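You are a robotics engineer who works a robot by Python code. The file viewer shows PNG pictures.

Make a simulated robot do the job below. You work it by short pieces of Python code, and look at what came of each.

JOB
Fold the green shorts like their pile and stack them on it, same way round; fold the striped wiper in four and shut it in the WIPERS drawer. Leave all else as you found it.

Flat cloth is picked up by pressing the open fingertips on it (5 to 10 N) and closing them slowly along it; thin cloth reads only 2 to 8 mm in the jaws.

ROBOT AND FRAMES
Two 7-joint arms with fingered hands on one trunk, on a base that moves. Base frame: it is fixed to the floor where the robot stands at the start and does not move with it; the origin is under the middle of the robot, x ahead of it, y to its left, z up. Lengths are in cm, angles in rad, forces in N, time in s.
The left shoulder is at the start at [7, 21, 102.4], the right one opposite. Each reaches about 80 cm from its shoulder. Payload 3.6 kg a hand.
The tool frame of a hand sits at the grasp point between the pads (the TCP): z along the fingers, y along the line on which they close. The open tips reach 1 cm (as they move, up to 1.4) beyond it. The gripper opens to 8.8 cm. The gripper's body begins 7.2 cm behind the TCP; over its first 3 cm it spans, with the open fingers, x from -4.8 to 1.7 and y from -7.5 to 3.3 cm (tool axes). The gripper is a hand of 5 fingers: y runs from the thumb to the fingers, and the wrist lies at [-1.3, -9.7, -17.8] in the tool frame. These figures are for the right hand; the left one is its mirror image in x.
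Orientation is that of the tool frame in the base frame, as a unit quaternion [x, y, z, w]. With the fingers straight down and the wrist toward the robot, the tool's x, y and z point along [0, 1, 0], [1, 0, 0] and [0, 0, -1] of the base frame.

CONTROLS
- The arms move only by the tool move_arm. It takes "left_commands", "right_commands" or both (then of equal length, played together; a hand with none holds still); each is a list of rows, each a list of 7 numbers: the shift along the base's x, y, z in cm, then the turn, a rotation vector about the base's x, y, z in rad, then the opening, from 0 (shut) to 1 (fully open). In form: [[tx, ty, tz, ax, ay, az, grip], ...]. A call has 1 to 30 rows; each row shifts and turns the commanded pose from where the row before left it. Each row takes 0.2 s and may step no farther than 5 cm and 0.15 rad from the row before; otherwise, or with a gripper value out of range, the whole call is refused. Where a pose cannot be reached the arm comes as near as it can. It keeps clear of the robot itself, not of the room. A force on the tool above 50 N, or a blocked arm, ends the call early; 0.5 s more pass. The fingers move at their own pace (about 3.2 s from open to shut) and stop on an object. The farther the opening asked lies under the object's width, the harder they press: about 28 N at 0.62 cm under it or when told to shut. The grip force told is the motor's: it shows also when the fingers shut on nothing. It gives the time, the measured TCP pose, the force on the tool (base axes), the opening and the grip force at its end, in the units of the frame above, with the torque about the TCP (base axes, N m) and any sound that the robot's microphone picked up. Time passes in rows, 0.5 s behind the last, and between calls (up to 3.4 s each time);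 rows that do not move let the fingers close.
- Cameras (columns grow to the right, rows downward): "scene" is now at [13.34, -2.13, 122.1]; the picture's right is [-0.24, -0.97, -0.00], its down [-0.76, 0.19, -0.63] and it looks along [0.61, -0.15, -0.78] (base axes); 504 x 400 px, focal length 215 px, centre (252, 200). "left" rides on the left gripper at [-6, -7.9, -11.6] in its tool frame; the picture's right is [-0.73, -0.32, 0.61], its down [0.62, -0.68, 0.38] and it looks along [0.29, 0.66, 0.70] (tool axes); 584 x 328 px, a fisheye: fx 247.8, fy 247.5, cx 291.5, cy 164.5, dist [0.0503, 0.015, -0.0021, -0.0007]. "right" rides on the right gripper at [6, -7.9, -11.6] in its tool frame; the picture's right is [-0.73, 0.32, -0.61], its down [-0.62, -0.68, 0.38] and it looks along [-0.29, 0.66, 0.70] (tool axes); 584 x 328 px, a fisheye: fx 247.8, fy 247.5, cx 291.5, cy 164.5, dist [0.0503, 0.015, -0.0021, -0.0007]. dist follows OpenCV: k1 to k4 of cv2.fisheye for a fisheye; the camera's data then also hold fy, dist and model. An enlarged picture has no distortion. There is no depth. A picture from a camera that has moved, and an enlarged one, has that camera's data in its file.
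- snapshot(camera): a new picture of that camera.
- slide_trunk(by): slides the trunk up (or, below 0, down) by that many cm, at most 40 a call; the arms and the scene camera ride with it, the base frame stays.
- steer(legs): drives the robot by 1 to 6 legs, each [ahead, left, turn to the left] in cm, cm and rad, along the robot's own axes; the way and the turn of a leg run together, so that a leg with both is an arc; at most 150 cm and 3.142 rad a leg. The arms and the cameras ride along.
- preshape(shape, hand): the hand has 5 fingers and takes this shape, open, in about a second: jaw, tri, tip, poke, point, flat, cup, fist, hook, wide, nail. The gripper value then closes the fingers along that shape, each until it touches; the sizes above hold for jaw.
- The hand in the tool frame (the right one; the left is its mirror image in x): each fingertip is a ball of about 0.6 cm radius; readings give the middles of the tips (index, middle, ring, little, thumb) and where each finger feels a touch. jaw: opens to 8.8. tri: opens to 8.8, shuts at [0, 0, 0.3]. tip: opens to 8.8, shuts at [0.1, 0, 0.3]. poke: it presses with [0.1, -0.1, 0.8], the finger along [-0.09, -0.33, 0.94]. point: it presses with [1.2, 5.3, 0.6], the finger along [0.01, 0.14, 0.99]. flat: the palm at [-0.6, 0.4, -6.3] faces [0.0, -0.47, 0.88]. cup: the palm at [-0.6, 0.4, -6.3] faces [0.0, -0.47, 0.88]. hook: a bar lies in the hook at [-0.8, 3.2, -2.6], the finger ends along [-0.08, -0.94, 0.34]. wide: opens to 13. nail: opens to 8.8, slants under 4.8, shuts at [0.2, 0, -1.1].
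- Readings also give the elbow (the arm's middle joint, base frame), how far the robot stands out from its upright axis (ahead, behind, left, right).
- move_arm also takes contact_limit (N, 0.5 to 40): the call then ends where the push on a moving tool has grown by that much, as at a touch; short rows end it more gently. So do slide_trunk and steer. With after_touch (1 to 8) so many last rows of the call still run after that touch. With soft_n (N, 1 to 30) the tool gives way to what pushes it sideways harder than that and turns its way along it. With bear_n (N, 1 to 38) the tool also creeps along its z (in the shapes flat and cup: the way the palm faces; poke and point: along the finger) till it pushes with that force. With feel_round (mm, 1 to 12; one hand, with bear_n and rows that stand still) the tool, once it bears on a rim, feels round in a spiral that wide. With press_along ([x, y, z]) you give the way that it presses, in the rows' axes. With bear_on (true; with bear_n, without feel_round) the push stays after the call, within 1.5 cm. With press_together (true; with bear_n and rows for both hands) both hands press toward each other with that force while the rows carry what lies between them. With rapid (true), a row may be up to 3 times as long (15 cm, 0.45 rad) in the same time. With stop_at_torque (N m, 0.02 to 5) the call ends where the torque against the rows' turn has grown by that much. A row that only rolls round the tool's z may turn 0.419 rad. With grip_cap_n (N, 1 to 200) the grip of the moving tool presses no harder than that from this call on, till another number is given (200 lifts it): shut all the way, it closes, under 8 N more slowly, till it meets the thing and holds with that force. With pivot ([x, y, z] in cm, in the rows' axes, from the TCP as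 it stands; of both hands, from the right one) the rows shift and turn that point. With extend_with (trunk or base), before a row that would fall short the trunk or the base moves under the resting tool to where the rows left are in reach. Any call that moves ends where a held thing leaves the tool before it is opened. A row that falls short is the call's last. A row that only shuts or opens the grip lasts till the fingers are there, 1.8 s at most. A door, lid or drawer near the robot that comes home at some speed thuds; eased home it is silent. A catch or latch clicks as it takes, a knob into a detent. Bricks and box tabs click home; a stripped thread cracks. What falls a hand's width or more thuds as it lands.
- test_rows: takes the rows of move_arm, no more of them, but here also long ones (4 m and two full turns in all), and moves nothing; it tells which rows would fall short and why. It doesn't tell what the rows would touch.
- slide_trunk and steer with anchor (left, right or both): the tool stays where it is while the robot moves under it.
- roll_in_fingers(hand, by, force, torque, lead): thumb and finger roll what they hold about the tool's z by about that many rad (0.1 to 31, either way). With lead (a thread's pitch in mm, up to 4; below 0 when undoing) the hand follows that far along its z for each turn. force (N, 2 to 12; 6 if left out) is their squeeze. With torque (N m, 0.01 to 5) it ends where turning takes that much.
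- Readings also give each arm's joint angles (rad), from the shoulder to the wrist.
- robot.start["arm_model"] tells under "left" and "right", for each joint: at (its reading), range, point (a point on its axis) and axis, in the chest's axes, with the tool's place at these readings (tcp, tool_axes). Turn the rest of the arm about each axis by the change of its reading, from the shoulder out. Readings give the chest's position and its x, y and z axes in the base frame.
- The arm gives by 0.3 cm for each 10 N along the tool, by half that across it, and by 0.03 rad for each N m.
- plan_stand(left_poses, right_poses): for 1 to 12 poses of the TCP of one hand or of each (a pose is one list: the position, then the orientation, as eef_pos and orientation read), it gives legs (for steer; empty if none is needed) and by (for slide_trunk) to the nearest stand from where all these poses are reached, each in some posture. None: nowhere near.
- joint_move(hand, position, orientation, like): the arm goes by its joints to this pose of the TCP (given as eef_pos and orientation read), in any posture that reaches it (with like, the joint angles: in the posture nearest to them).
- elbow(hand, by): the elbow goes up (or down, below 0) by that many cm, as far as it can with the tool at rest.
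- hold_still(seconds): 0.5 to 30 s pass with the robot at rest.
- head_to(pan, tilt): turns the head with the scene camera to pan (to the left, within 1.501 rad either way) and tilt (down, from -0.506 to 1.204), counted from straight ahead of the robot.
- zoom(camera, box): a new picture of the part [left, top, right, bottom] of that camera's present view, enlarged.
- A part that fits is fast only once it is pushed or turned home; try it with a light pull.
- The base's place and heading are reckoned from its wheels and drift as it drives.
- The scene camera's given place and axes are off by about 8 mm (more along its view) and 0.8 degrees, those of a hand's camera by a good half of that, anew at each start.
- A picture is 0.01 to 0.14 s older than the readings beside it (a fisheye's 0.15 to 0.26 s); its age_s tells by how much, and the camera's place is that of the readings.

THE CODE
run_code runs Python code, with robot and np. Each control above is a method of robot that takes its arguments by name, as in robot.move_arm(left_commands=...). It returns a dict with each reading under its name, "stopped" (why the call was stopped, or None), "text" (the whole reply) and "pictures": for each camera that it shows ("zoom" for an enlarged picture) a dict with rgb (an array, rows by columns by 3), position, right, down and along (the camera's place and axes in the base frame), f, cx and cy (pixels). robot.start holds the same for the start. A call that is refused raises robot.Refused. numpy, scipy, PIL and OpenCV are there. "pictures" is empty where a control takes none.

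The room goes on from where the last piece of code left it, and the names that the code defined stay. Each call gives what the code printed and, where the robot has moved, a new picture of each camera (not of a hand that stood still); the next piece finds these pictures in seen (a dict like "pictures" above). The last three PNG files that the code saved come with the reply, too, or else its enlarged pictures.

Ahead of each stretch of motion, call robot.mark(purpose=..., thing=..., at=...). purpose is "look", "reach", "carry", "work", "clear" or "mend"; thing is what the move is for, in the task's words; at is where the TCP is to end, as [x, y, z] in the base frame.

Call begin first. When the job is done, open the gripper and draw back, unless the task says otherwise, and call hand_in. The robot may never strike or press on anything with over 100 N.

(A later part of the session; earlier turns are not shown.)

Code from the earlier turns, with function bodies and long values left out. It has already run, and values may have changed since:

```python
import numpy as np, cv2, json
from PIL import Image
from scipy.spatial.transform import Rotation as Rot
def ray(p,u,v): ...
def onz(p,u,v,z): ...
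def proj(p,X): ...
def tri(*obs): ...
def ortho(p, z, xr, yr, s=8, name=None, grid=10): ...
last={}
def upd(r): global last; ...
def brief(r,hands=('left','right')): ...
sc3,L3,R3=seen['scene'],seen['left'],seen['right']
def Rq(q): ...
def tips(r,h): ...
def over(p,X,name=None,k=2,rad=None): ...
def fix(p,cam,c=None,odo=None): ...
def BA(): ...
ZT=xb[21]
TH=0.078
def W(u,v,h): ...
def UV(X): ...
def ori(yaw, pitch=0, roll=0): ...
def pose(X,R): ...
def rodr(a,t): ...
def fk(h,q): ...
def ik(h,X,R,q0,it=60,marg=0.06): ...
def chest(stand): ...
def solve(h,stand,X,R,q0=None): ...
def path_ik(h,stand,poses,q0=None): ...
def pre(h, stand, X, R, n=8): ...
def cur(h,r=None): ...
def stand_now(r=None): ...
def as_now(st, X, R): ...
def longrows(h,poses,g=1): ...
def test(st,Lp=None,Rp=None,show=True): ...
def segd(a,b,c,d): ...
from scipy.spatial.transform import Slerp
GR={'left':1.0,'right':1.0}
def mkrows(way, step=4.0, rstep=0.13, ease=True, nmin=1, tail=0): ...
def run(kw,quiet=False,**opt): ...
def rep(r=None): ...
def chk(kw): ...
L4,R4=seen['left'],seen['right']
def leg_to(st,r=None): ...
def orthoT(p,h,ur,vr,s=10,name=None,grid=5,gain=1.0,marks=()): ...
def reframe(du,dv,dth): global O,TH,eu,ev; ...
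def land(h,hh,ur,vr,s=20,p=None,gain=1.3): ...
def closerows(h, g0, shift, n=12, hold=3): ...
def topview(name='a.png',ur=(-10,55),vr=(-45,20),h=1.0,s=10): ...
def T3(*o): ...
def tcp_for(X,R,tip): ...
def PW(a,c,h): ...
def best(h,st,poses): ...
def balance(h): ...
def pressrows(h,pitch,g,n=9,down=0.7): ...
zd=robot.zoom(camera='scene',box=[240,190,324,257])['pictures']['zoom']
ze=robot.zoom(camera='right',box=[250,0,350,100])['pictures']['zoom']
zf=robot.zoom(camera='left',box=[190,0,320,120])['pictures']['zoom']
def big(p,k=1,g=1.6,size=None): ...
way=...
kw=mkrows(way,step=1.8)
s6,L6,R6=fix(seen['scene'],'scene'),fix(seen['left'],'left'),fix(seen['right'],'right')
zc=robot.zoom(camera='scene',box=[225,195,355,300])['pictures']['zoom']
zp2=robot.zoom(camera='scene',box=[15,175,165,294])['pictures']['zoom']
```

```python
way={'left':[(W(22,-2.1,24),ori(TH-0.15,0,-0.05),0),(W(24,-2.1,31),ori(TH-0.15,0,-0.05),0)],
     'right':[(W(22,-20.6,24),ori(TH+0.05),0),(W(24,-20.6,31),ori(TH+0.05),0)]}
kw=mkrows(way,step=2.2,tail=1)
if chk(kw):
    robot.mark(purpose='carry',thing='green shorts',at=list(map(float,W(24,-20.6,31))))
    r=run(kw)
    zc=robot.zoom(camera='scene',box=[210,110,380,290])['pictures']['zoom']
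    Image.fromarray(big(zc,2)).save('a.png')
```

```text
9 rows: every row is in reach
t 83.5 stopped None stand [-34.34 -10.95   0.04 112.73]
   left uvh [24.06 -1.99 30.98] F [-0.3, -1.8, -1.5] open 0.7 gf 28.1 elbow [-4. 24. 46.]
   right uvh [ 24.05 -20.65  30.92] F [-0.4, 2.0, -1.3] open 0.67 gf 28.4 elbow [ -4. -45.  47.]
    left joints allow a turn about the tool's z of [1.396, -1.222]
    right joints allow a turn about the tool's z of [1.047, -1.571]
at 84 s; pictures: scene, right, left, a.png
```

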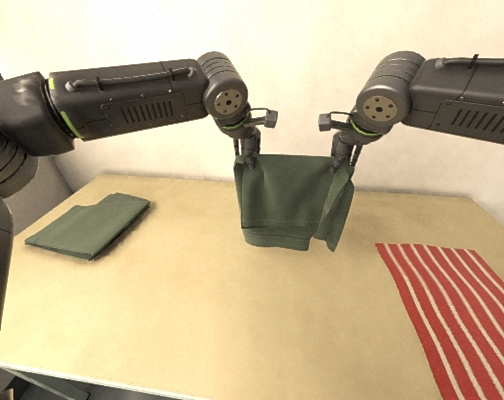

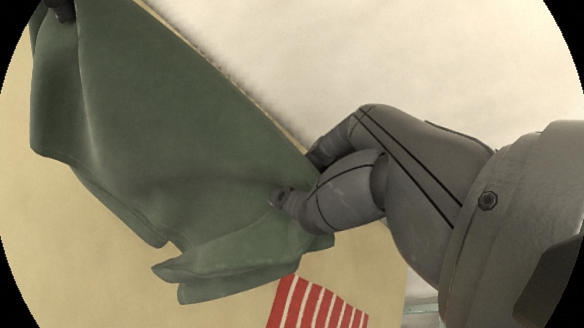

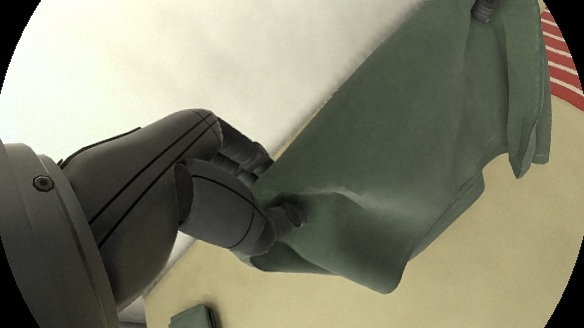

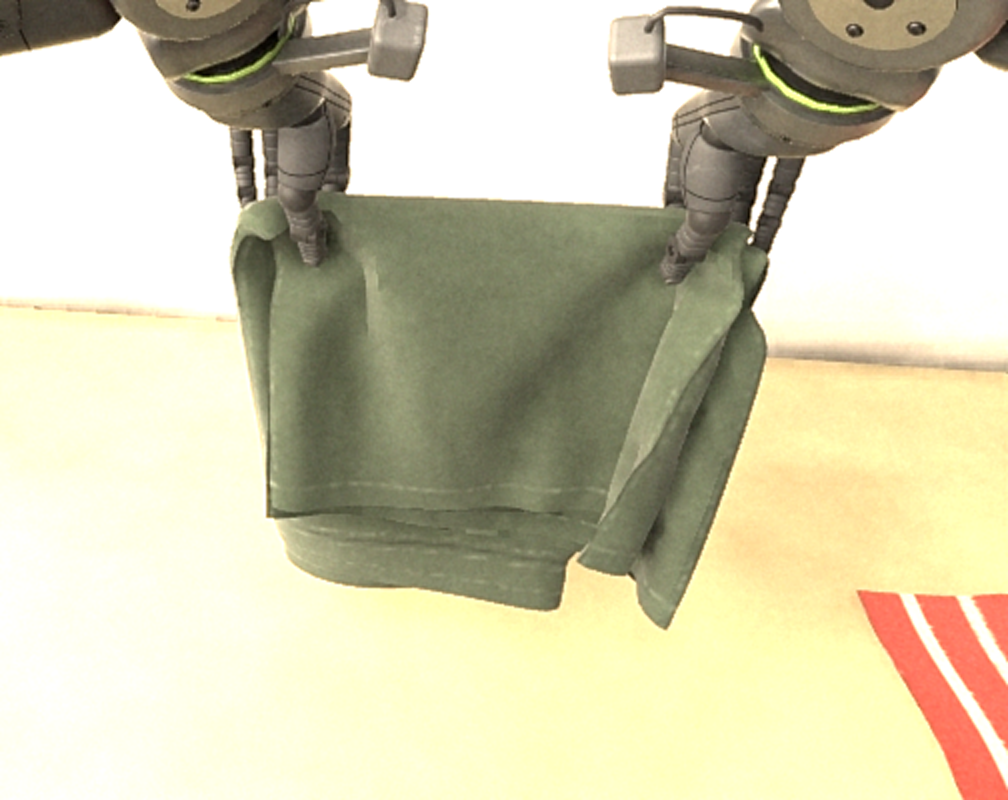

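```python
s7,L7,R7=fix(seen['scene'],'scene'),fix(seen['left'],'left'),fix(seen['right'],'right');fz=fix(zc,'scene')
print('outer leg corner',T3((fz,290,280),(R7,151,268),(L7,517,178)))
print('inner leg corner',T3((fz,332,314),(R7,180,304),(L7,548,163)))
print('inner hem',T3((fz,134,258),(R7,32,148),(L7,390,293)))
print('waist corner',T3((fz,279,304),(R7,160,247),(L7,484,186)))
print('wall foot',[UV(onz(fix(sc3,'scene'),u,v,0)).round(0) for u,v in ((66,398),(140,280))],[UV(onz(fix(R4,'right'),u,v,0)).round(0) for u,v in ((140,28),(283,215))])
# pile frame from the present view
PO=W(15.0,44.6,0);PA=TH+np.pi/2-0.105
pa=np.array([np.cos(PA),np.sin(PA),0]);pc=np.array([np.sin(PA),-np.cos(PA),0])
PATH=[(30,4.5,28.8),(26.5,4.5,21.5),(18.5,0,16.8),(10.5,0,11),(3.5,0,5.5)]
def lay(dyl,rl,dyr,rr,pr):
    Lp=[(PW(a,4.2+d,hh),ori(PA+dyl,0,rl)) for a,d,hh in PATH]
    Rp=[(PW(a,22.7+d,hh),ori(PA+dyr,pr*k,rr)) for (a,d,hh),k in zip(PATH,(0.1,0.25,0.5,0.8,1))]
    return Lp,Rp
for u in (-22,-26):
  for v in (30,36,42):
    for hd in (0.45,0.65,0.85):
        st=(u,v,hd,112.7);line=f'{st} '
        for dyl,rl,dyr,rr in ((-0.4,-0.3,0.25,-0.15),(-0.3,-0.2,0.1,-0.15)):
            Lp,Rp=lay(dyl,rl,dyr,rr,-0.6)
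            el,ol=best('left',st,Lp);er,orr=best('right',st,Rp)
            line+=f' | L{el:4.1f} R{er:4.1f} elbow v {max(o[2][1][1] for o in ol):.0f}'
        print(line)
```

```text
outer leg corner (array([ 18.1, -17.6,  16.2]), [0.12, 0.13, 0.08])
inner leg corner (array([ 16.7, -22.7,  13.2]), [0.28, 0.26, 0.19])
inner hem (array([19.1, -0.5, 16.1]), [0.4, 0.3, 0.23])
waist corner (array([ 21.7, -17.7,   8. ]), [0.1, 0.23, 0.31])
wall foot [array([-29., 105., -82.]), array([ 29., 104., -82.])] [array([-135.,  101.,  -82.]), array([  1., 105., -82.])]
(-22, 30, 0.45, 112.7)  | L 0.0 R10.0 elbow v 77 | L 0.0 R 9.1 elbow v 74
(-22, 30, 0.65, 112.7)  | L 0.0 R 6.6 elbow v 73 | L 0.0 R 5.9 elbow v 72
(-22, 30, 0.85, 112.7)  | L 0.0 R 4.9 elbow v 70 | L 3.3 R 1.8 elbow v 68
(-22, 36, 0.45, 112.7)  | L 0.0 R 6.7 elbow v 81 | L 0.0 R 6.4 elbow v 77
(-22, 36, 0.65, 112.7)  | L 0.0 R 2.6 elbow v 77 | L 3.7 R 2.1 elbow v 75
(-22, 36, 0.85, 112.7)  | L 3.7 R 3.1 elbow v 74 | L 3.6 R 3.5 elbow v 71
(-22, 42, 0.45, 112.7)  | L 0.0 R 3.4 elbow v 84 | L 3.9 R 2.7 elbow v 80
(-22, 42, 0.65, 112.7)  | L 4.0 R 0.4 elbow v 81 | L 3.9 R 0.0 elbow v 78
(-22, 42, 0.85, 112.7)  | L 7.9 R 3.7 elbow v 78 | L 7.7 R 3.3 elbow v 75
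(-26, 30, 0.45, 112.7)  | L 0.0 R11.8 elbow v 75 | L 0.0 R11.6 elbow v 72
(-26, 30, 0.65, 112.7)  | L 0.0 R 8.5 elbow v 71 | L 0.0 R 7.7 elbow v 70
(-26, 30, 0.85, 112.7)  | L 0.0 R 5.3 elbow v 68 | L 3.0 R 5.1 elbow v 66
(-26, 36, 0.45, 112.7)  | L 0.0 R 9.6 elbow v 79 | L 0.0 R 8.5 elbow v 76
(-26, 36, 0.65, 112.7)  | L 0.0 R 5.7 elbow v 75 | L 3.5 R 5.5 elbow v 72
(-26, 36, 0.85, 112.7)  | L 3.4 R 2.1 elbow v 71 | L 6.4 R 1.5 elbow v 71
(-26, 42, 0.45, 112.7)  | L 0.0 R 6.9 elbow v 82 | L 3.7 R 6.1 elbow v 78
(-26, 42, 0.65, 112.7)  | L 3.8 R 5.1 elbow v 79 | L 4.6 R 1.8 elbow v 75
(-26, 42, 0.85, 112.7)  | L 7.3 R 0.0 elbow v 75 | L 8.3 R 3.9 elbow v 76
at 84 s; pictures: none, as the robot has not moved
```

```python
PATH=[(29,4,28.8),(23.5,7,19.5),(19.5,6,16),(15,0,14),(9.5,0,10),(3.5,0,5.5)]
KP=(0.1,0.2,0.3,0.5,0.8,1)
def lay(dyl,rl,dyr,rr,pr):
    Lp=[(PW(a,4.2+d,hh),ori(PA+dyl,0,rl)) for a,d,hh in PATH]
    Rp=[(PW(a,22.7+d,hh),ori(PA+dyr,pr*k,rr)) for (a,d,hh),k in zip(PATH,KP)]
    return Lp,Rp
for u in (-19,-22):
  for v in (32,36,40):
    for hd in (0.5,0.65,0.8):
        st=(u,v,hd,112.7);line=f'{st} '
        for dyl,rl,dyr,rr in ((-0.4,-0.3,0.25,-0.15),(-0.45,-0.25,0.25,-0.25)):
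            Lp,Rp=lay(dyl,rl,dyr,rr,-0.6)
            el,ol=best('left',st,Lp);er,orr=best('right',st,Rp)
            line+=f' | L{el:4.1f} R{er:4.1f}'
        t=test(st,Lp,Rp,show=False)
        print(line,t[:150].replace('\n',' '))
```

```text
(-19, 32, 0.5, 112.7)  | L 0.0 R 6.4 | L 0.0 R 3.7 right hand would fall short: row 1, 2 (row 1: the arm is stretched; short by 3.5 cm and 0.192 rad; another posture of the arm reaches the last pose; w
(-19, 32, 0.65, 112.7)  | L 0.0 R 2.4 | L 0.0 R 2.0 right hand would fall short: row 1 (row 1: the arm is stretched; short by 0.6 cm and 0.035 rad; another posture of the arm reaches the last pose; with
(-19, 32, 0.8, 112.7)  | L 0.0 R 0.0 | L 0.0 R 0.0 every row is in reach
(-19, 36, 0.5, 112.7)  | L 1.8 R 2.9 | L 0.0 R 2.5 right hand would fall short: row 1 (row 1: the arm is stretched; short by 1.1 cm and 0.07 rad; another posture of the arm reaches the last pose; with 
(-19, 36, 0.65, 112.7)  | L 0.0 R 0.5 | L 0.0 R 0.0 every row is in reach
(-19, 36, 0.8, 112.7)  | L 3.3 R 0.0 | L 3.3 R 3.4 right hand would fall short: row 6 (row 6: joint 5 at its end (1 is at the shoulder); short by 4.9 cm and 0.07 rad; another posture of the arm reaches
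(-19, 40, 0.5, 112.7)  | L 1.5 R 0.8 | L 0.0 R 0.0 every row is in reach
(-19, 40, 0.65, 112.7)  | L 3.5 R 0.0 | L 3.5 R 0.0 every row is in reach
(-19, 40, 0.8, 112.7)  | L 3.5 R 4.2 | L 3.4 R 3.4 left hand would fall short: row 6 (row 6: joint 2, 6 at its end (1 is at the shoulder); short by 3.7 cm and 0.0 rad; the last pose is in reach with th
(-22, 32, 0.5, 112.7)  | L 0.0 R 8.7 | L 0.0 R 6.5 right hand would fall short: row 1, 2, 3 (row 1: the arm is stretched; short by 5.4 cm and 0.279 rad; another posture of the arm reaches the last pose
(-22, 32, 0.65, 112.7)  | L 0.0 R 5.6 | L 0.0 R 2.6 right hand would fall short: row 1, 2 (row 1: the arm is stretched; short by 2.4 cm and 0.14 rad; another posture of the arm reaches the last pose; wi
(-22, 32, 0.8, 112.7)  | L 0.0 R 1.7 | L 0.0 R 0.5 every row is in reach
(-22, 36, 0.5, 112.7)  | L 0.0 R 6.1 | L 0.0 R 3.4 right hand would fall short: row 1, 2 (row 1: the arm is stretched; short by 2.9 cm and 0.175 rad; another posture of the arm reaches the last pose; w
(-22, 36, 0.65, 112.7)  | L 0.0 R 2.1 | L 0.0 R 1.7 right hand would fall short: row 1 (row 1: the arm is stretched; short by 0.4 cm and 0.017 rad; another posture of the arm reaches the last pose; with
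(-22, 36, 0.8, 112.7)  | L 3.2 R 0.0 | L 3.2 R 0.0 every row is in reach
(-22, 40, 0.5, 112.7)  | L 0.0 R 2.7 | L 0.0 R 2.3 right hand would fall short: row 1 (row 1: the arm is stretched; short by 0.9 cm and 0.052 rad; another posture of the arm reaches the last pose; with
(-22, 40, 0.65, 112.7)  | L 3.4 R 0.4 | L 3.3 R 0.0 every row is in reach
(-22, 40, 0.8, 112.7)  | L 3.3 R 3.3 | L 3.3 R 3.3 left hand would fall short: row 6 (row 6: the arm would meet the robot's body; short by 4.2 cm and 0.0 rad; no clear posture reaches the last pose fro
at 88 s; pictures: scene
```

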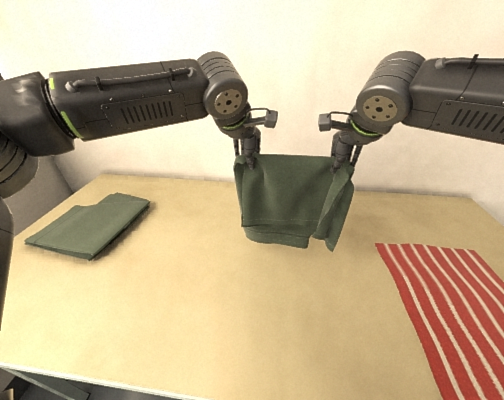

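```python
ST3=(-20.5,37.5,0.66,112.73)
def pair_way(targets,n=4):
    # targets: (XL,RL,XR,RR); move as a rigid pair about the midpoint
    XL0,RL0=cur('left');XR0,RR0=cur('right');XL1,RL1,XR1,RR1=targets
    m0,m1=(XL0+XR0)/2,(XL1+XR1)/2;d0,d1=XL0-XR0,XL1-XR1
    a0,a1=np.arctan2(d0[1],d0[0]),np.arctan2(d1[1],d1[0]);da=(a1-a0+np.pi)%(2*np.pi)-np.pi
    l0,l1=np.linalg.norm(d0[:2]),np.linalg.norm(d1[:2]);way={'left':[],'right':[]}
    for k in range(1,n+1):
        f=k/n;m=m0+(m1-m0)*f;a=a0+da*f;l=l0+(l1-l0)*f
        d=np.array([l*np.cos(a),l*np.sin(a),d0[2]+(d1[2]-d0[2])*f])
        way['left'].append((m+d/2,Slerp([0,1],Rot.concatenate([RL0,RL1]))(f),GR['left']))
        way['right'].append((m-d/2,Slerp([0,1],Rot.concatenate([RR0,RR1]))(f),GR['right']))
    return way
DL=(-0.42,-0.25);DR=(0.25,-0.2)
def layL(a,d,hh,pt=0): return PW(a,4.3+d,hh),ori(PA+DL[0],pt,DL[1])
def layR(a,d,hh,pt=0): return PW(a,22.5+d,hh),ori(PA+DR[0],pt,DR[1])
tg=(*as_now(ST3,*layL(28,3,30)),*as_now(ST3,*layR(28,3,30,-0.06)))
kw=mkrows(pair_way(tg,6),step=2.5,rstep=0.085)
if chk(kw):
    robot.mark(purpose='carry',thing='green shorts',at=list(map(float,layR(28,3,30)[0])))
    r=run(kw)
    if not r['stopped']:
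        r=upd(robot.steer(legs=[leg_to(ST3)]));rep()
```

```text
14 rows: every row is in reach
t 92.1 stopped None stand [-34.34 -10.95   0.04 112.73]
   left uvh [22.67 -9.67 29.92] F [-0.5, 0.6, -1.2] open 0.7 gf 27.5 elbow [-4. 16. 50.]
   right uvh [ 36.3  -21.75  30.02] F [-0.4, -0.9, -1.0] open 0.35 gf 28.0 elbow [  2. -40.  39.]
    left joints allow a turn about the tool's z of [2.443, -0.873]
    right joints allow a turn about the tool's z of [1.92, -0.175]
t 95.9 stopped None stand [-21.01  37.38   0.68 112.73]
   left uvh [23.58 72.19 29.89] F [-0.1, 0.8, -0.8] open 0.7 gf 27.8 elbow [-14.  77.  50.]
   right uvh [41.73 70.7  29.98] F [-0.3, -0.7, -0.9] open 0.32 gf 27.9 elbow [25. 36. 39.]
at 96 s; pictures: scene, right, left
```

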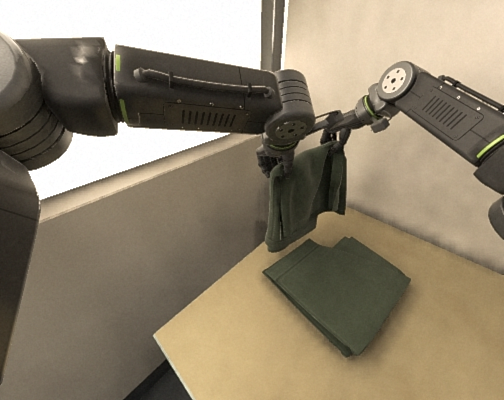

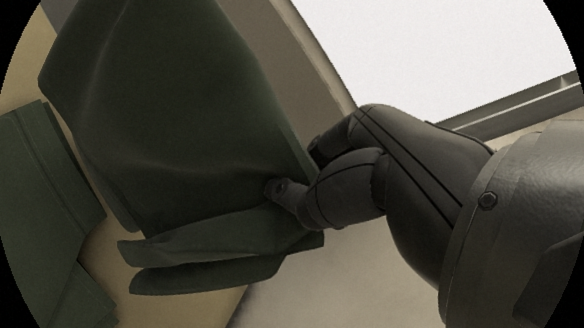

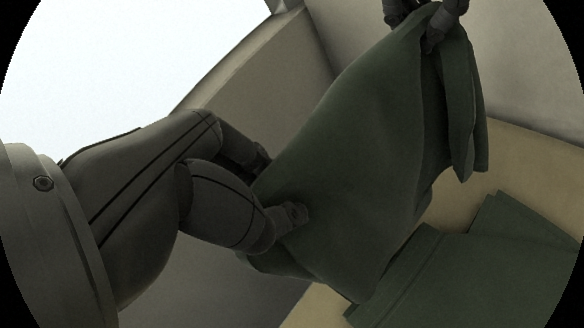

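```python
s8,L8,R8=fix(seen['scene'],'scene'),fix(seen['left'],'left'),fix(seen['right'],'right')
zc=robot.zoom(camera='scene',box=[235,110,425,365])['pictures']['zoom'];print(zc['rgb'].shape)
Image.fromarray(np.hstack([big(zc,size=(int(zc['rgb'].shape[1]*2),int(zc['rgb'].shape[0]*2)))])).save('a.png')
Image.fromarray(np.vstack([big(seen['right'],2,2.2),big(seen['left'],2,2.2)])).save('b.png')
orthoT(s8,2.8,(5,55),(32,80),s=14,name='c.png',gain=1.4);
print(last['right_fingertips'],last['left_fingertips'])
```

```text
(400, 504, 3)
[[0.28, 1.6, 0.39], [-0.89, 0.56, 0.14], [-2.23, 0.5, 0.03], [-3.62, 0.77, -0.99], [1.08, 0.36, -0.11]] [[-0.29, 1.21, 0.31], [0.89, 0.91, 0.23], [2.35, 0.47, 0.02], [3.63, 0.7, -1.0], [-0.23, -0.29, -0.01]]
at 100 s; pictures: a.png, b.png, c.png
```

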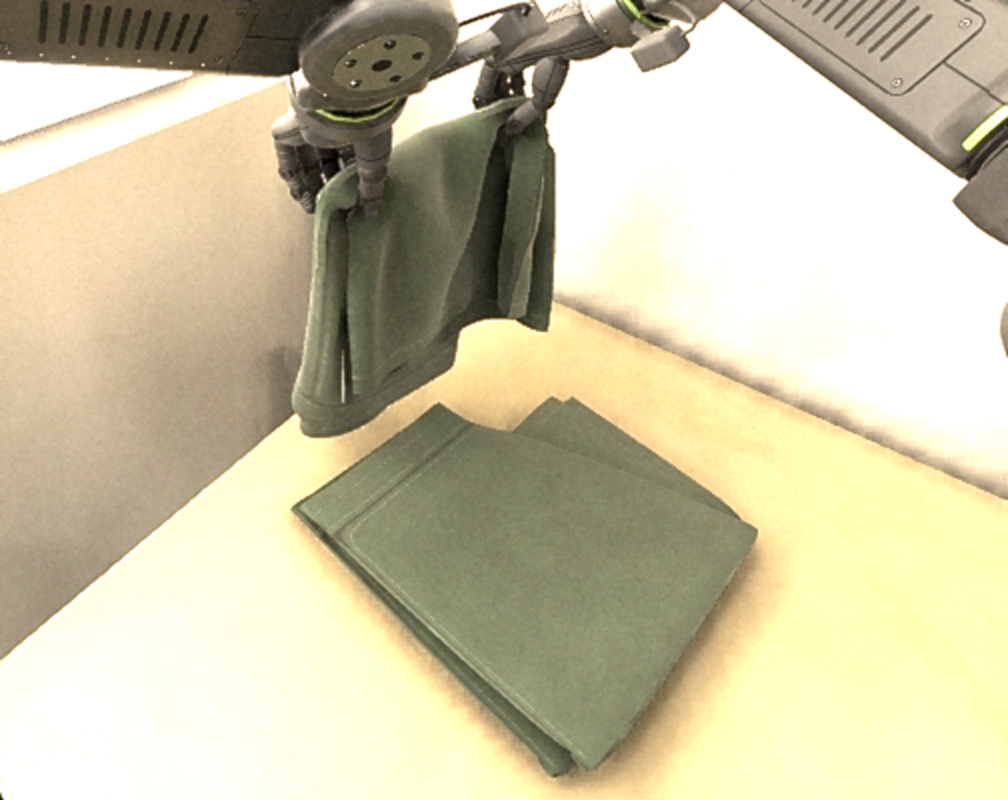

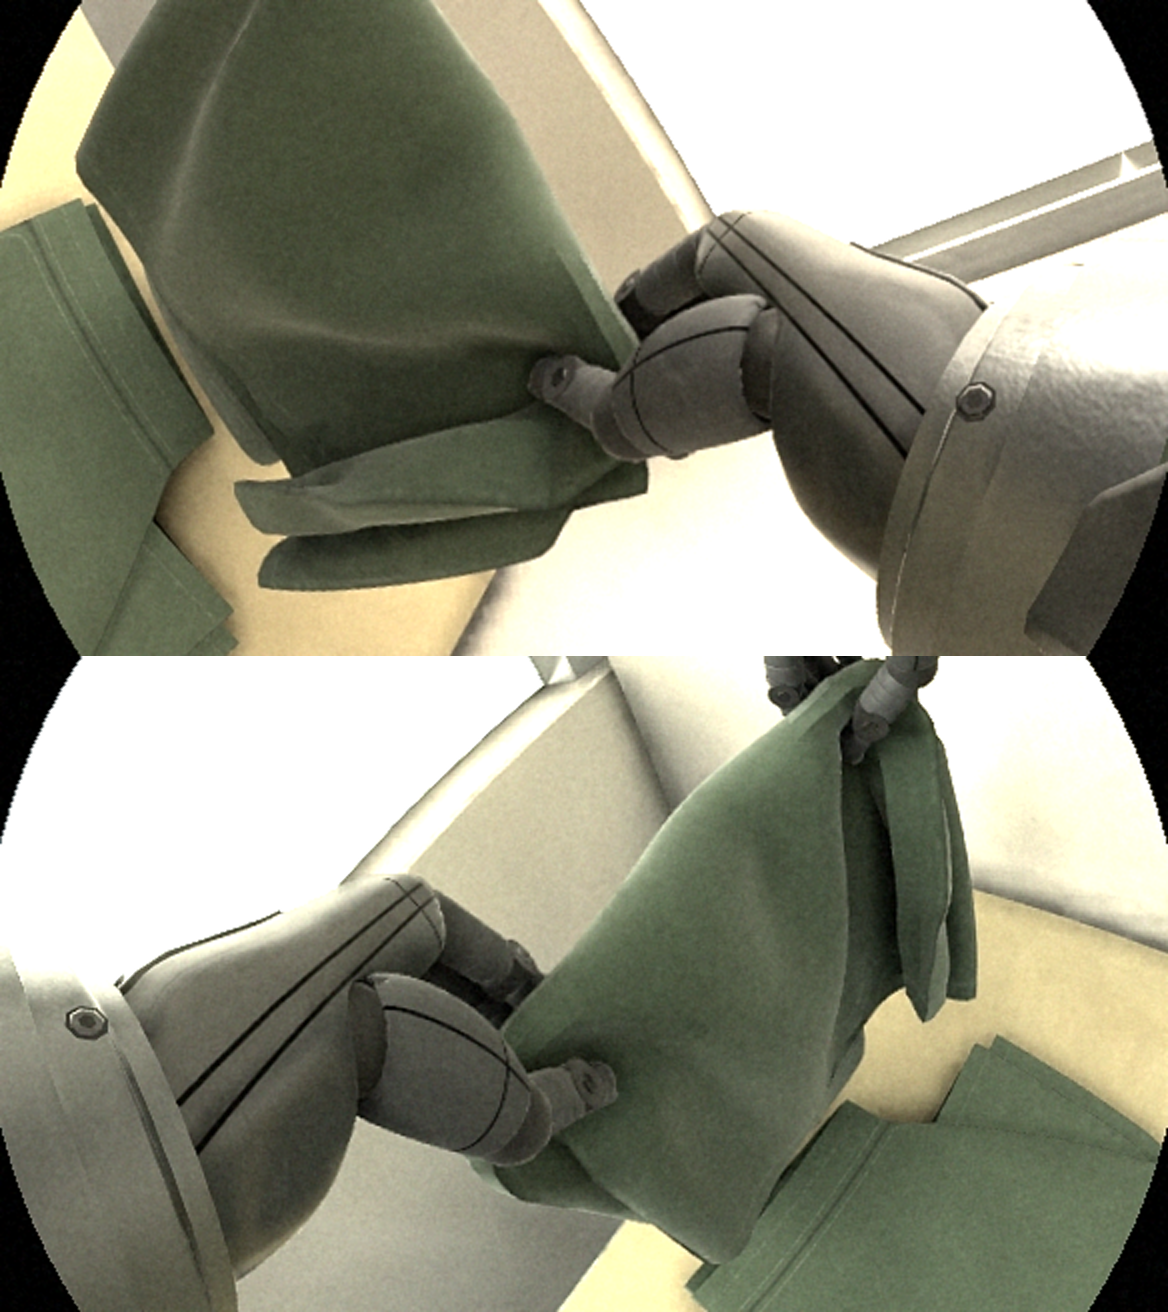

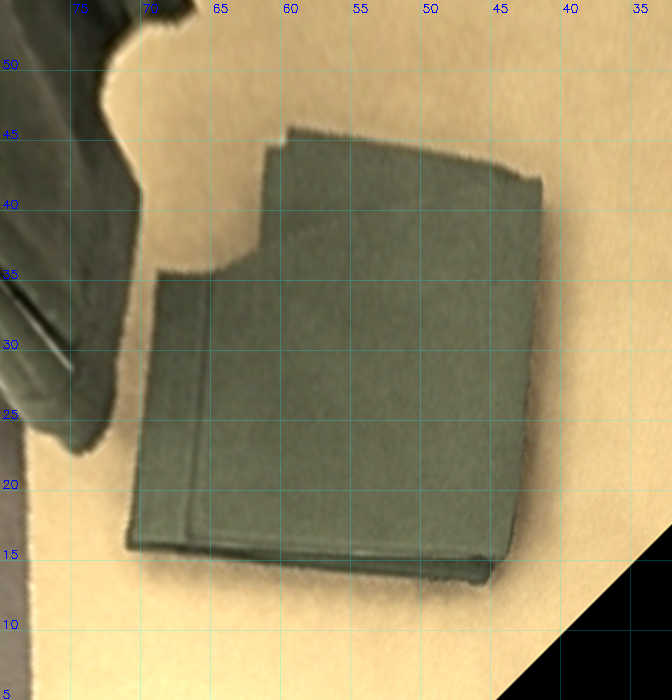

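```python
PO=W(14.9,44.0,0);PA=TH+np.pi/2-0.078
pa=np.array([np.cos(PA),np.sin(PA),0]);pc=np.array([np.sin(PA),-np.cos(PA),0])
def ACH(X): d=np.array(X)-PO;return np.array([d@pa,d@pc,d[2]]).round(1)
def P3(*o):
    X,e=tri(*o);return ACH(X),e
print('outer',P3((R8,118,241),(L8,463,182)),'inner',P3((R8,130,293),(L8,487,171)),'inner hem',P3((R8,39,80),(L8,365,303)))
print(ACH(last['left_eef_pos']),ACH(last['right_eef_pos']))
P=[(25,5.5,23),(22,7,18.5),(20,7,16)];K=(-0.1,-0.14,-0.18)
way={'left':[(*layL(*p),0) for p in P],'right':[(*layR(*p,k),0) for p,k in zip(P,K)]}
kw=mkrows(way,step=2.0)
if chk(kw):
    robot.mark(purpose='carry',thing='green shorts',at=list(map(float,way['right'][-1][0])))
    r=run(kw)
def views(box=[235,110,425,365],g=2.2):
    z=robot.zoom(camera='scene',box=box)['pictures']['zoom']
    Image.fromarray(big(z,2)).save('a.png')
    Lp=robot.snapshot(camera='left')['pictures']['left'];Rp=robot.snapshot(camera='right')['pictures']['right']
    Image.fromarray(np.vstack([big(Rp,2,g),big(Lp,2,g)])).save('b.png')
    return fix(z,'scene'),fix(Lp,'left'),fix(Rp,'right')
v9=views()
```

```text
outer (array([23. , 21.5, 14.9]), [0.22, 0.22]) inner (array([21. , 26.7, 11.3]), [0.15, 0.15]) inner hem (array([24.6,  4.2, 14.7]), [0.28, 0.28])
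[28.8  6.5 29.9] [28.7 24.7 30. ]
10 rows: every row is in reach
t 103.2 stopped None stand [-21.01  37.39   0.68 112.8 ]
   left uvh [27.72 62.91 16.06] F [-0.3, -0.2, 0.7] open 0.7 gf 28.1 elbow [-5. 73. 43.]
   right uvh [45.87 61.57 16.05] F [0.5, -0.5, -0.5] open 0.32 gf 28.2 elbow [28. 25. 31.]
    left joints allow a turn about the tool's z of [1.222, -0.698]
    right joints allow a turn about the tool's z of [0.349, -0.524]
at 103 s; pictures: scene, right, left, a.png, b.png
```

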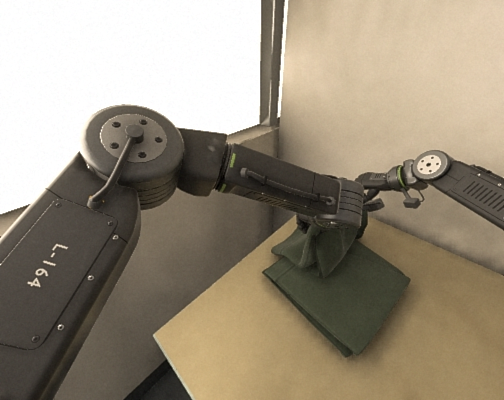

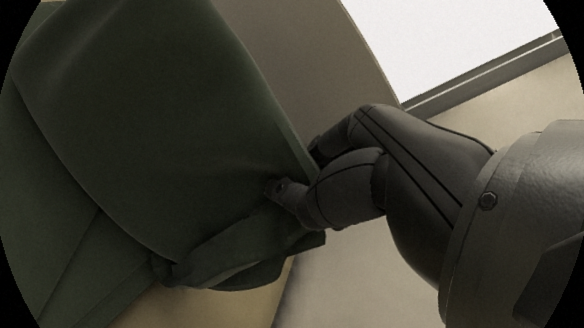

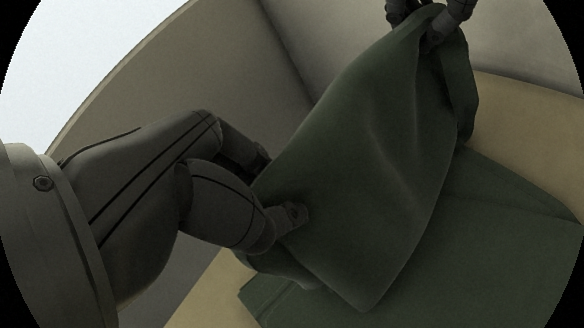

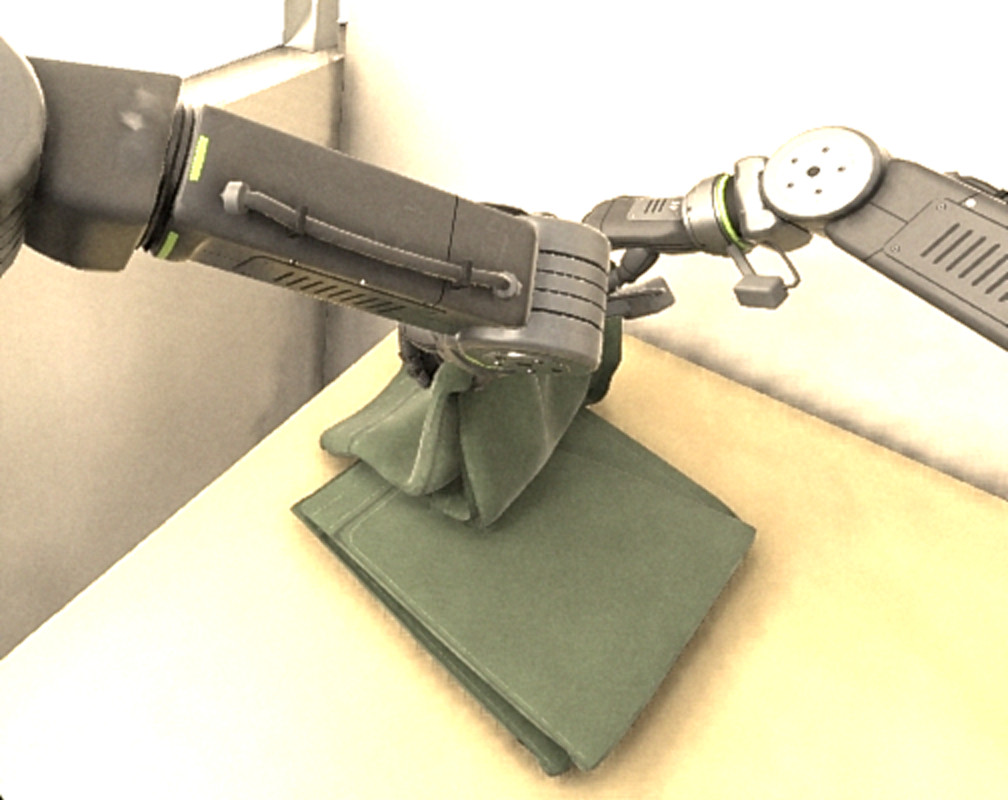

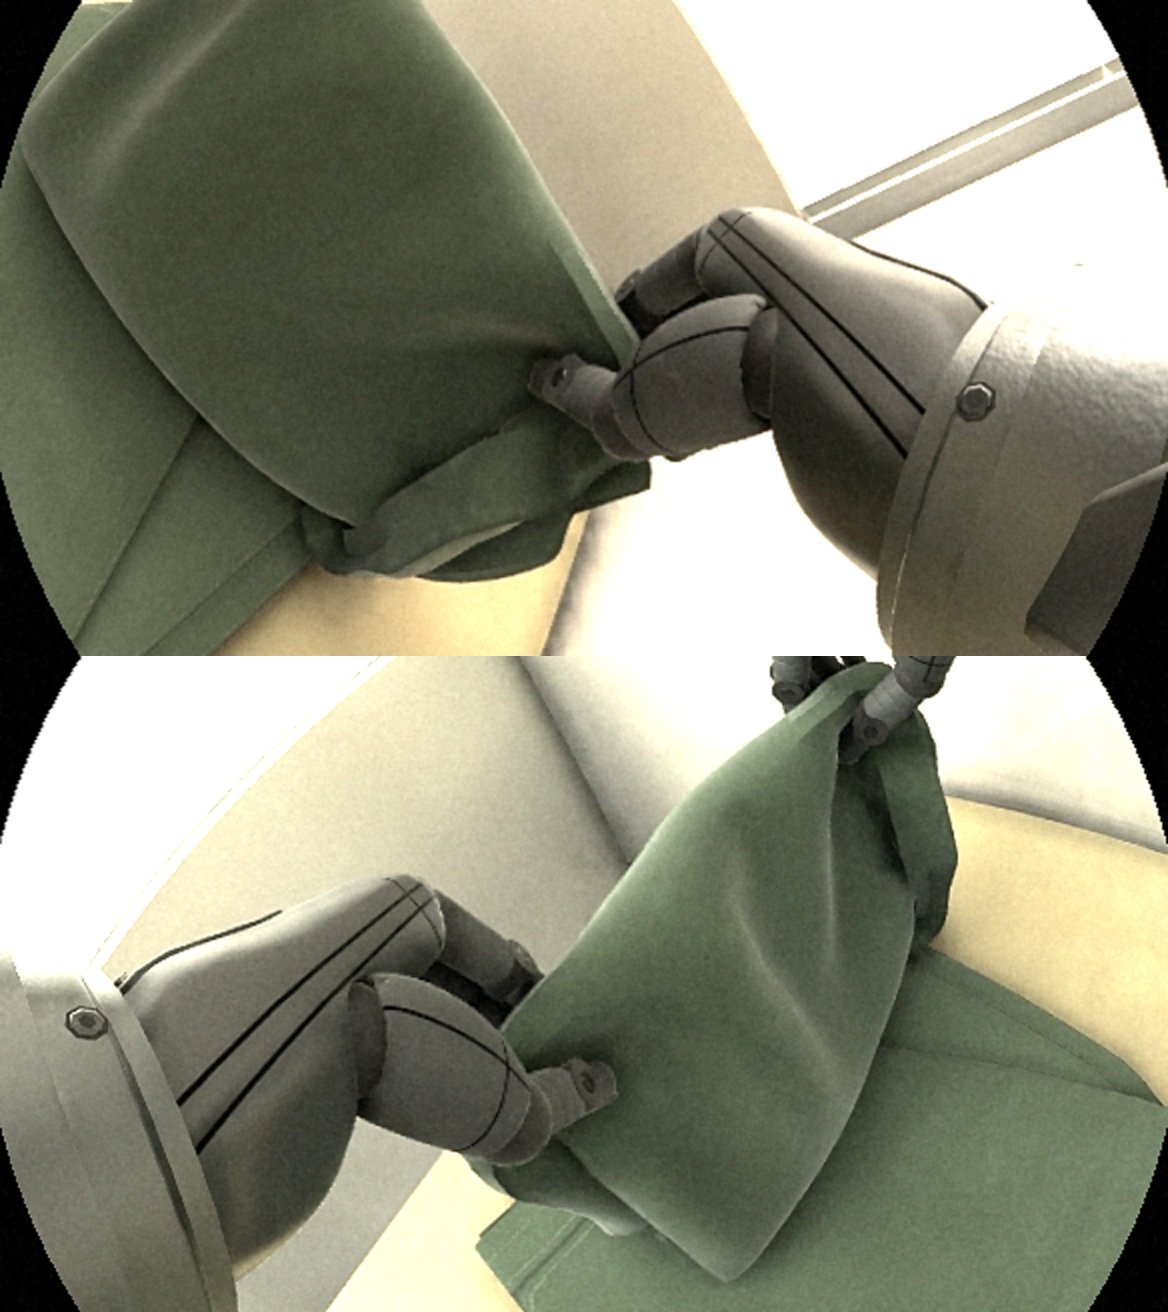

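```python
P=[(19,3.5,15.8),(17,0,15.3)];K=(-0.22,-0.28)
way={'left':[(*layL(*p),0) for p in P],'right':[(*layR(*p,k),0) for p,k in zip(P,K)]}
kw=mkrows(way,step=1.5)
if chk(kw):
    robot.mark(purpose='carry',thing='green shorts',at=list(map(float,way['right'][-1][0])))
    r=run(kw)
v10=views()
```

```text
7 rows: every row is in reach
t 105.5 stopped None stand [-21.01  37.39   0.68 112.78]
   left uvh [20.53 60.66 15.27] F [0.5, 0.3, -0.9] open 0.7 gf 28.3 elbow [-7. 74. 45.]
   right uvh [38.69 59.18 15.29] F [0.4, -0.8, 1.1] open 0.29 gf 27.7 elbow [27. 18. 30.]
    left joints allow a turn about the tool's z of [3.316, -1.222]
    right joints allow a turn about the tool's z of [0.175, -1.222]
at 106 s; pictures: scene, right, left, a.png, b.png
```

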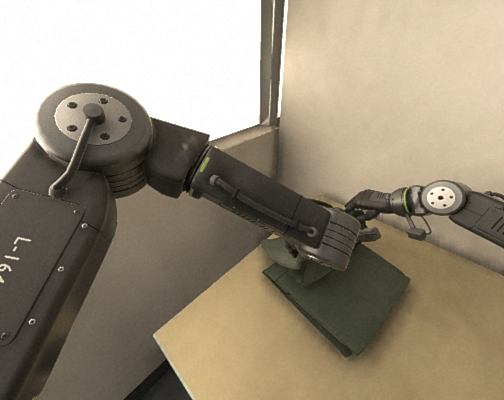

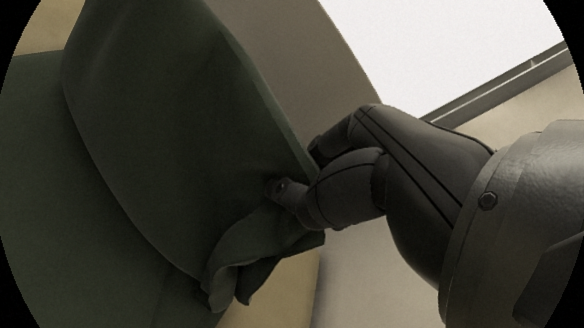

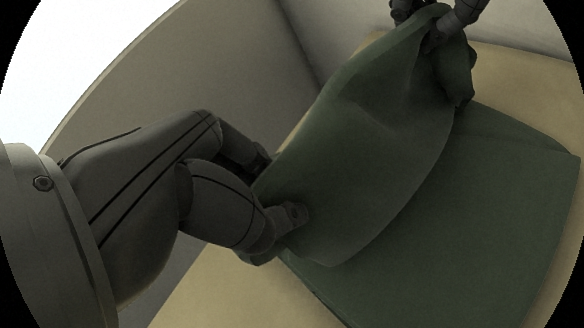

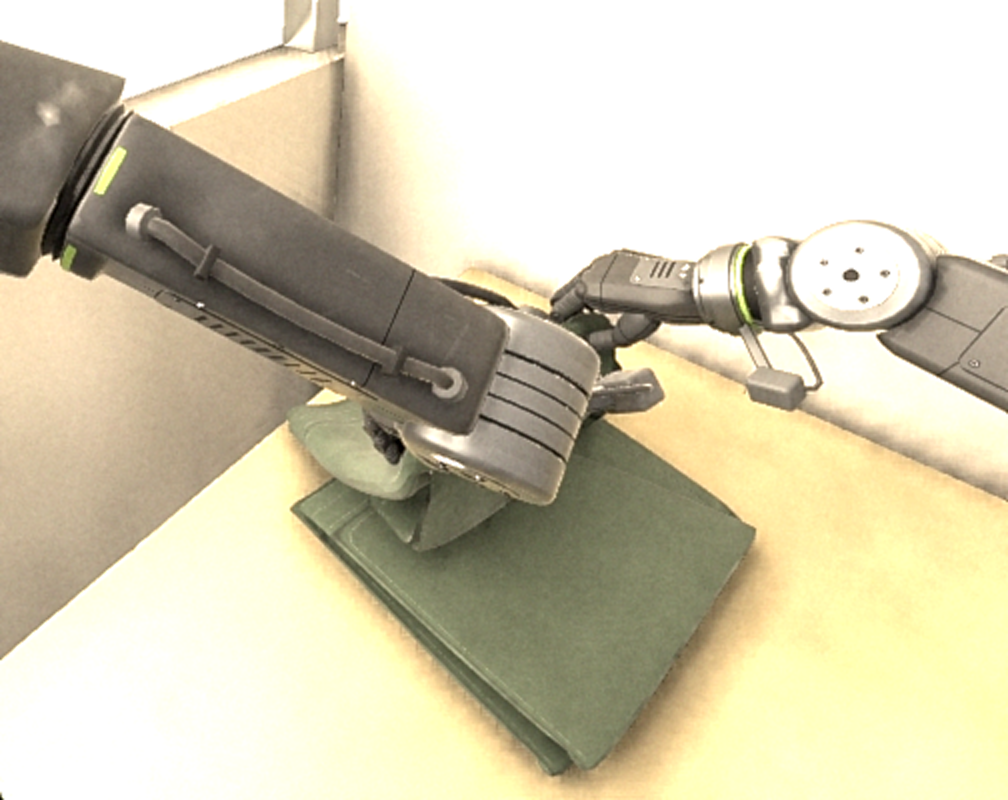

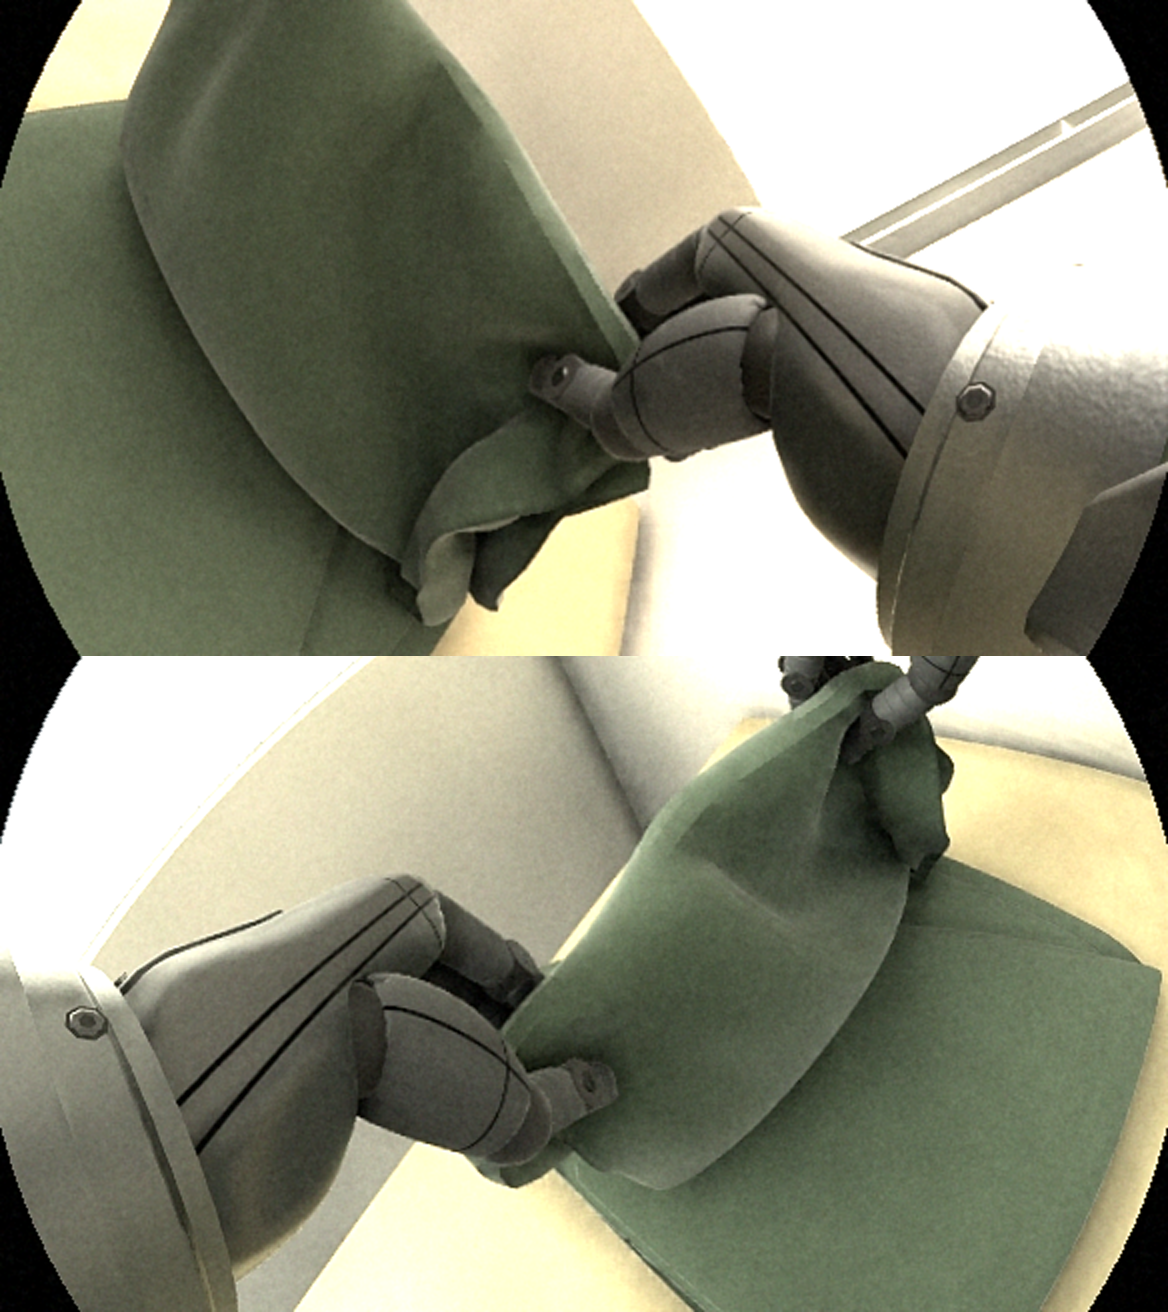

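```python
za=robot.zoom(camera='right',box=[160,190,300,328])['pictures']['zoom']
zb=robot.zoom(camera='left',box=[390,10,510,130])['pictures']['zoom']
Image.fromarray(np.hstack([big(za,g=3.2),big(zb,g=3.0)])).save('a.png')
fa,fb=fix(za,'right'),fix(zb,'left')
```

```text
at 106 s; pictures: a.png
```

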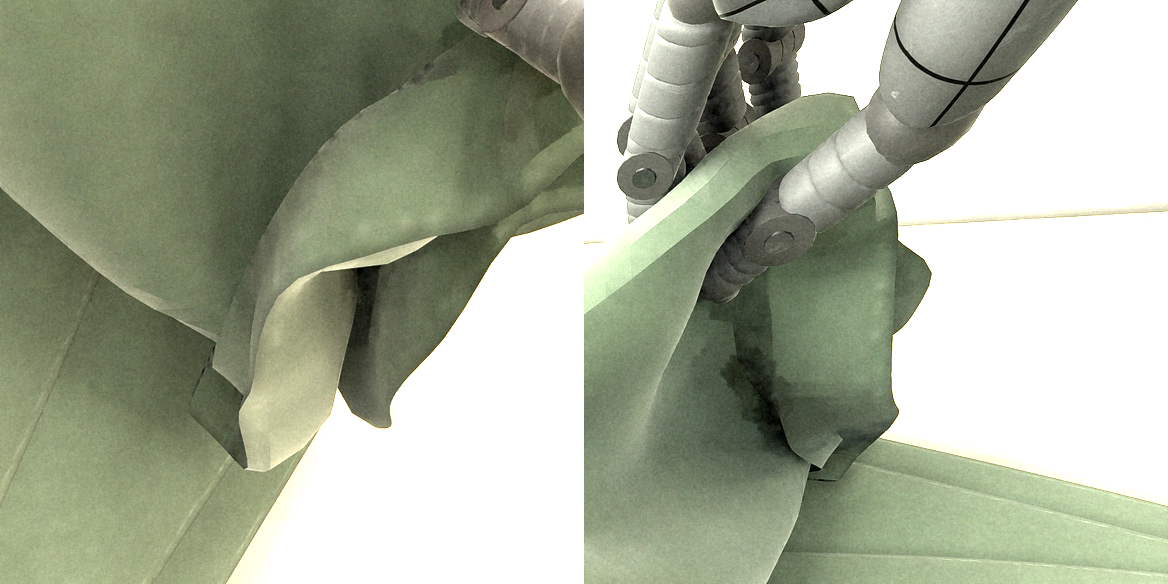

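```python
def layR2(a,d,hh,pt,dy,rl=-0.2): return PW(a,22.5+d,hh),ori(PA+dy,pt,rl)
for dy in (0.85,0.75,0.65):
    way={'left':[(*layL(21,0.3,21),0),(*layL(24.5,0.6,27.5),0)],'right':[(*layR2(21,0.3,21,-0.2,(dy+0.25)/2),0),(*layR2(24.5,0.6,27.5,-0.1,dy),0)]}
    kw=mkrows(way,step=2.0,rstep=0.08)
    if chk(kw): print(dy);break
else: raise SystemExit
robot.mark(purpose='mend',thing='green shorts',at=list(map(float,way['right'][-1][0])))
r=run(kw);print(r['right_fingertips'])
v11=views()
```

```text
9 rows: every row is in reach
0.85
t 108.5 stopped None stand [-21.01  37.39   0.68 112.72]
   left uvh [21.7 68.  27.5] F [-0.2, 0.2, -0.9] open 0.7 gf 27.7 elbow [-13.  76.  50.]
   right uvh [39.82 66.64 27.5 ] F [0.1, -0.6, -0.4] open 0.26 gf 28.3 elbow [25. 36. 41.]
    left joints allow a turn about the tool's z of [2.618, -0.873]
    right joints allow a turn about the tool's z of [1.047, 0.0]
[[0.28, 1.6, 0.39], [-0.88, 0.37, 0.09], [-2.23, 0.5, 0.03], [-3.69, 0.63, -1.02], [1.13, 0.4, -0.11]]
at 111 s; pictures: scene, right, left, a.png, b.png
```

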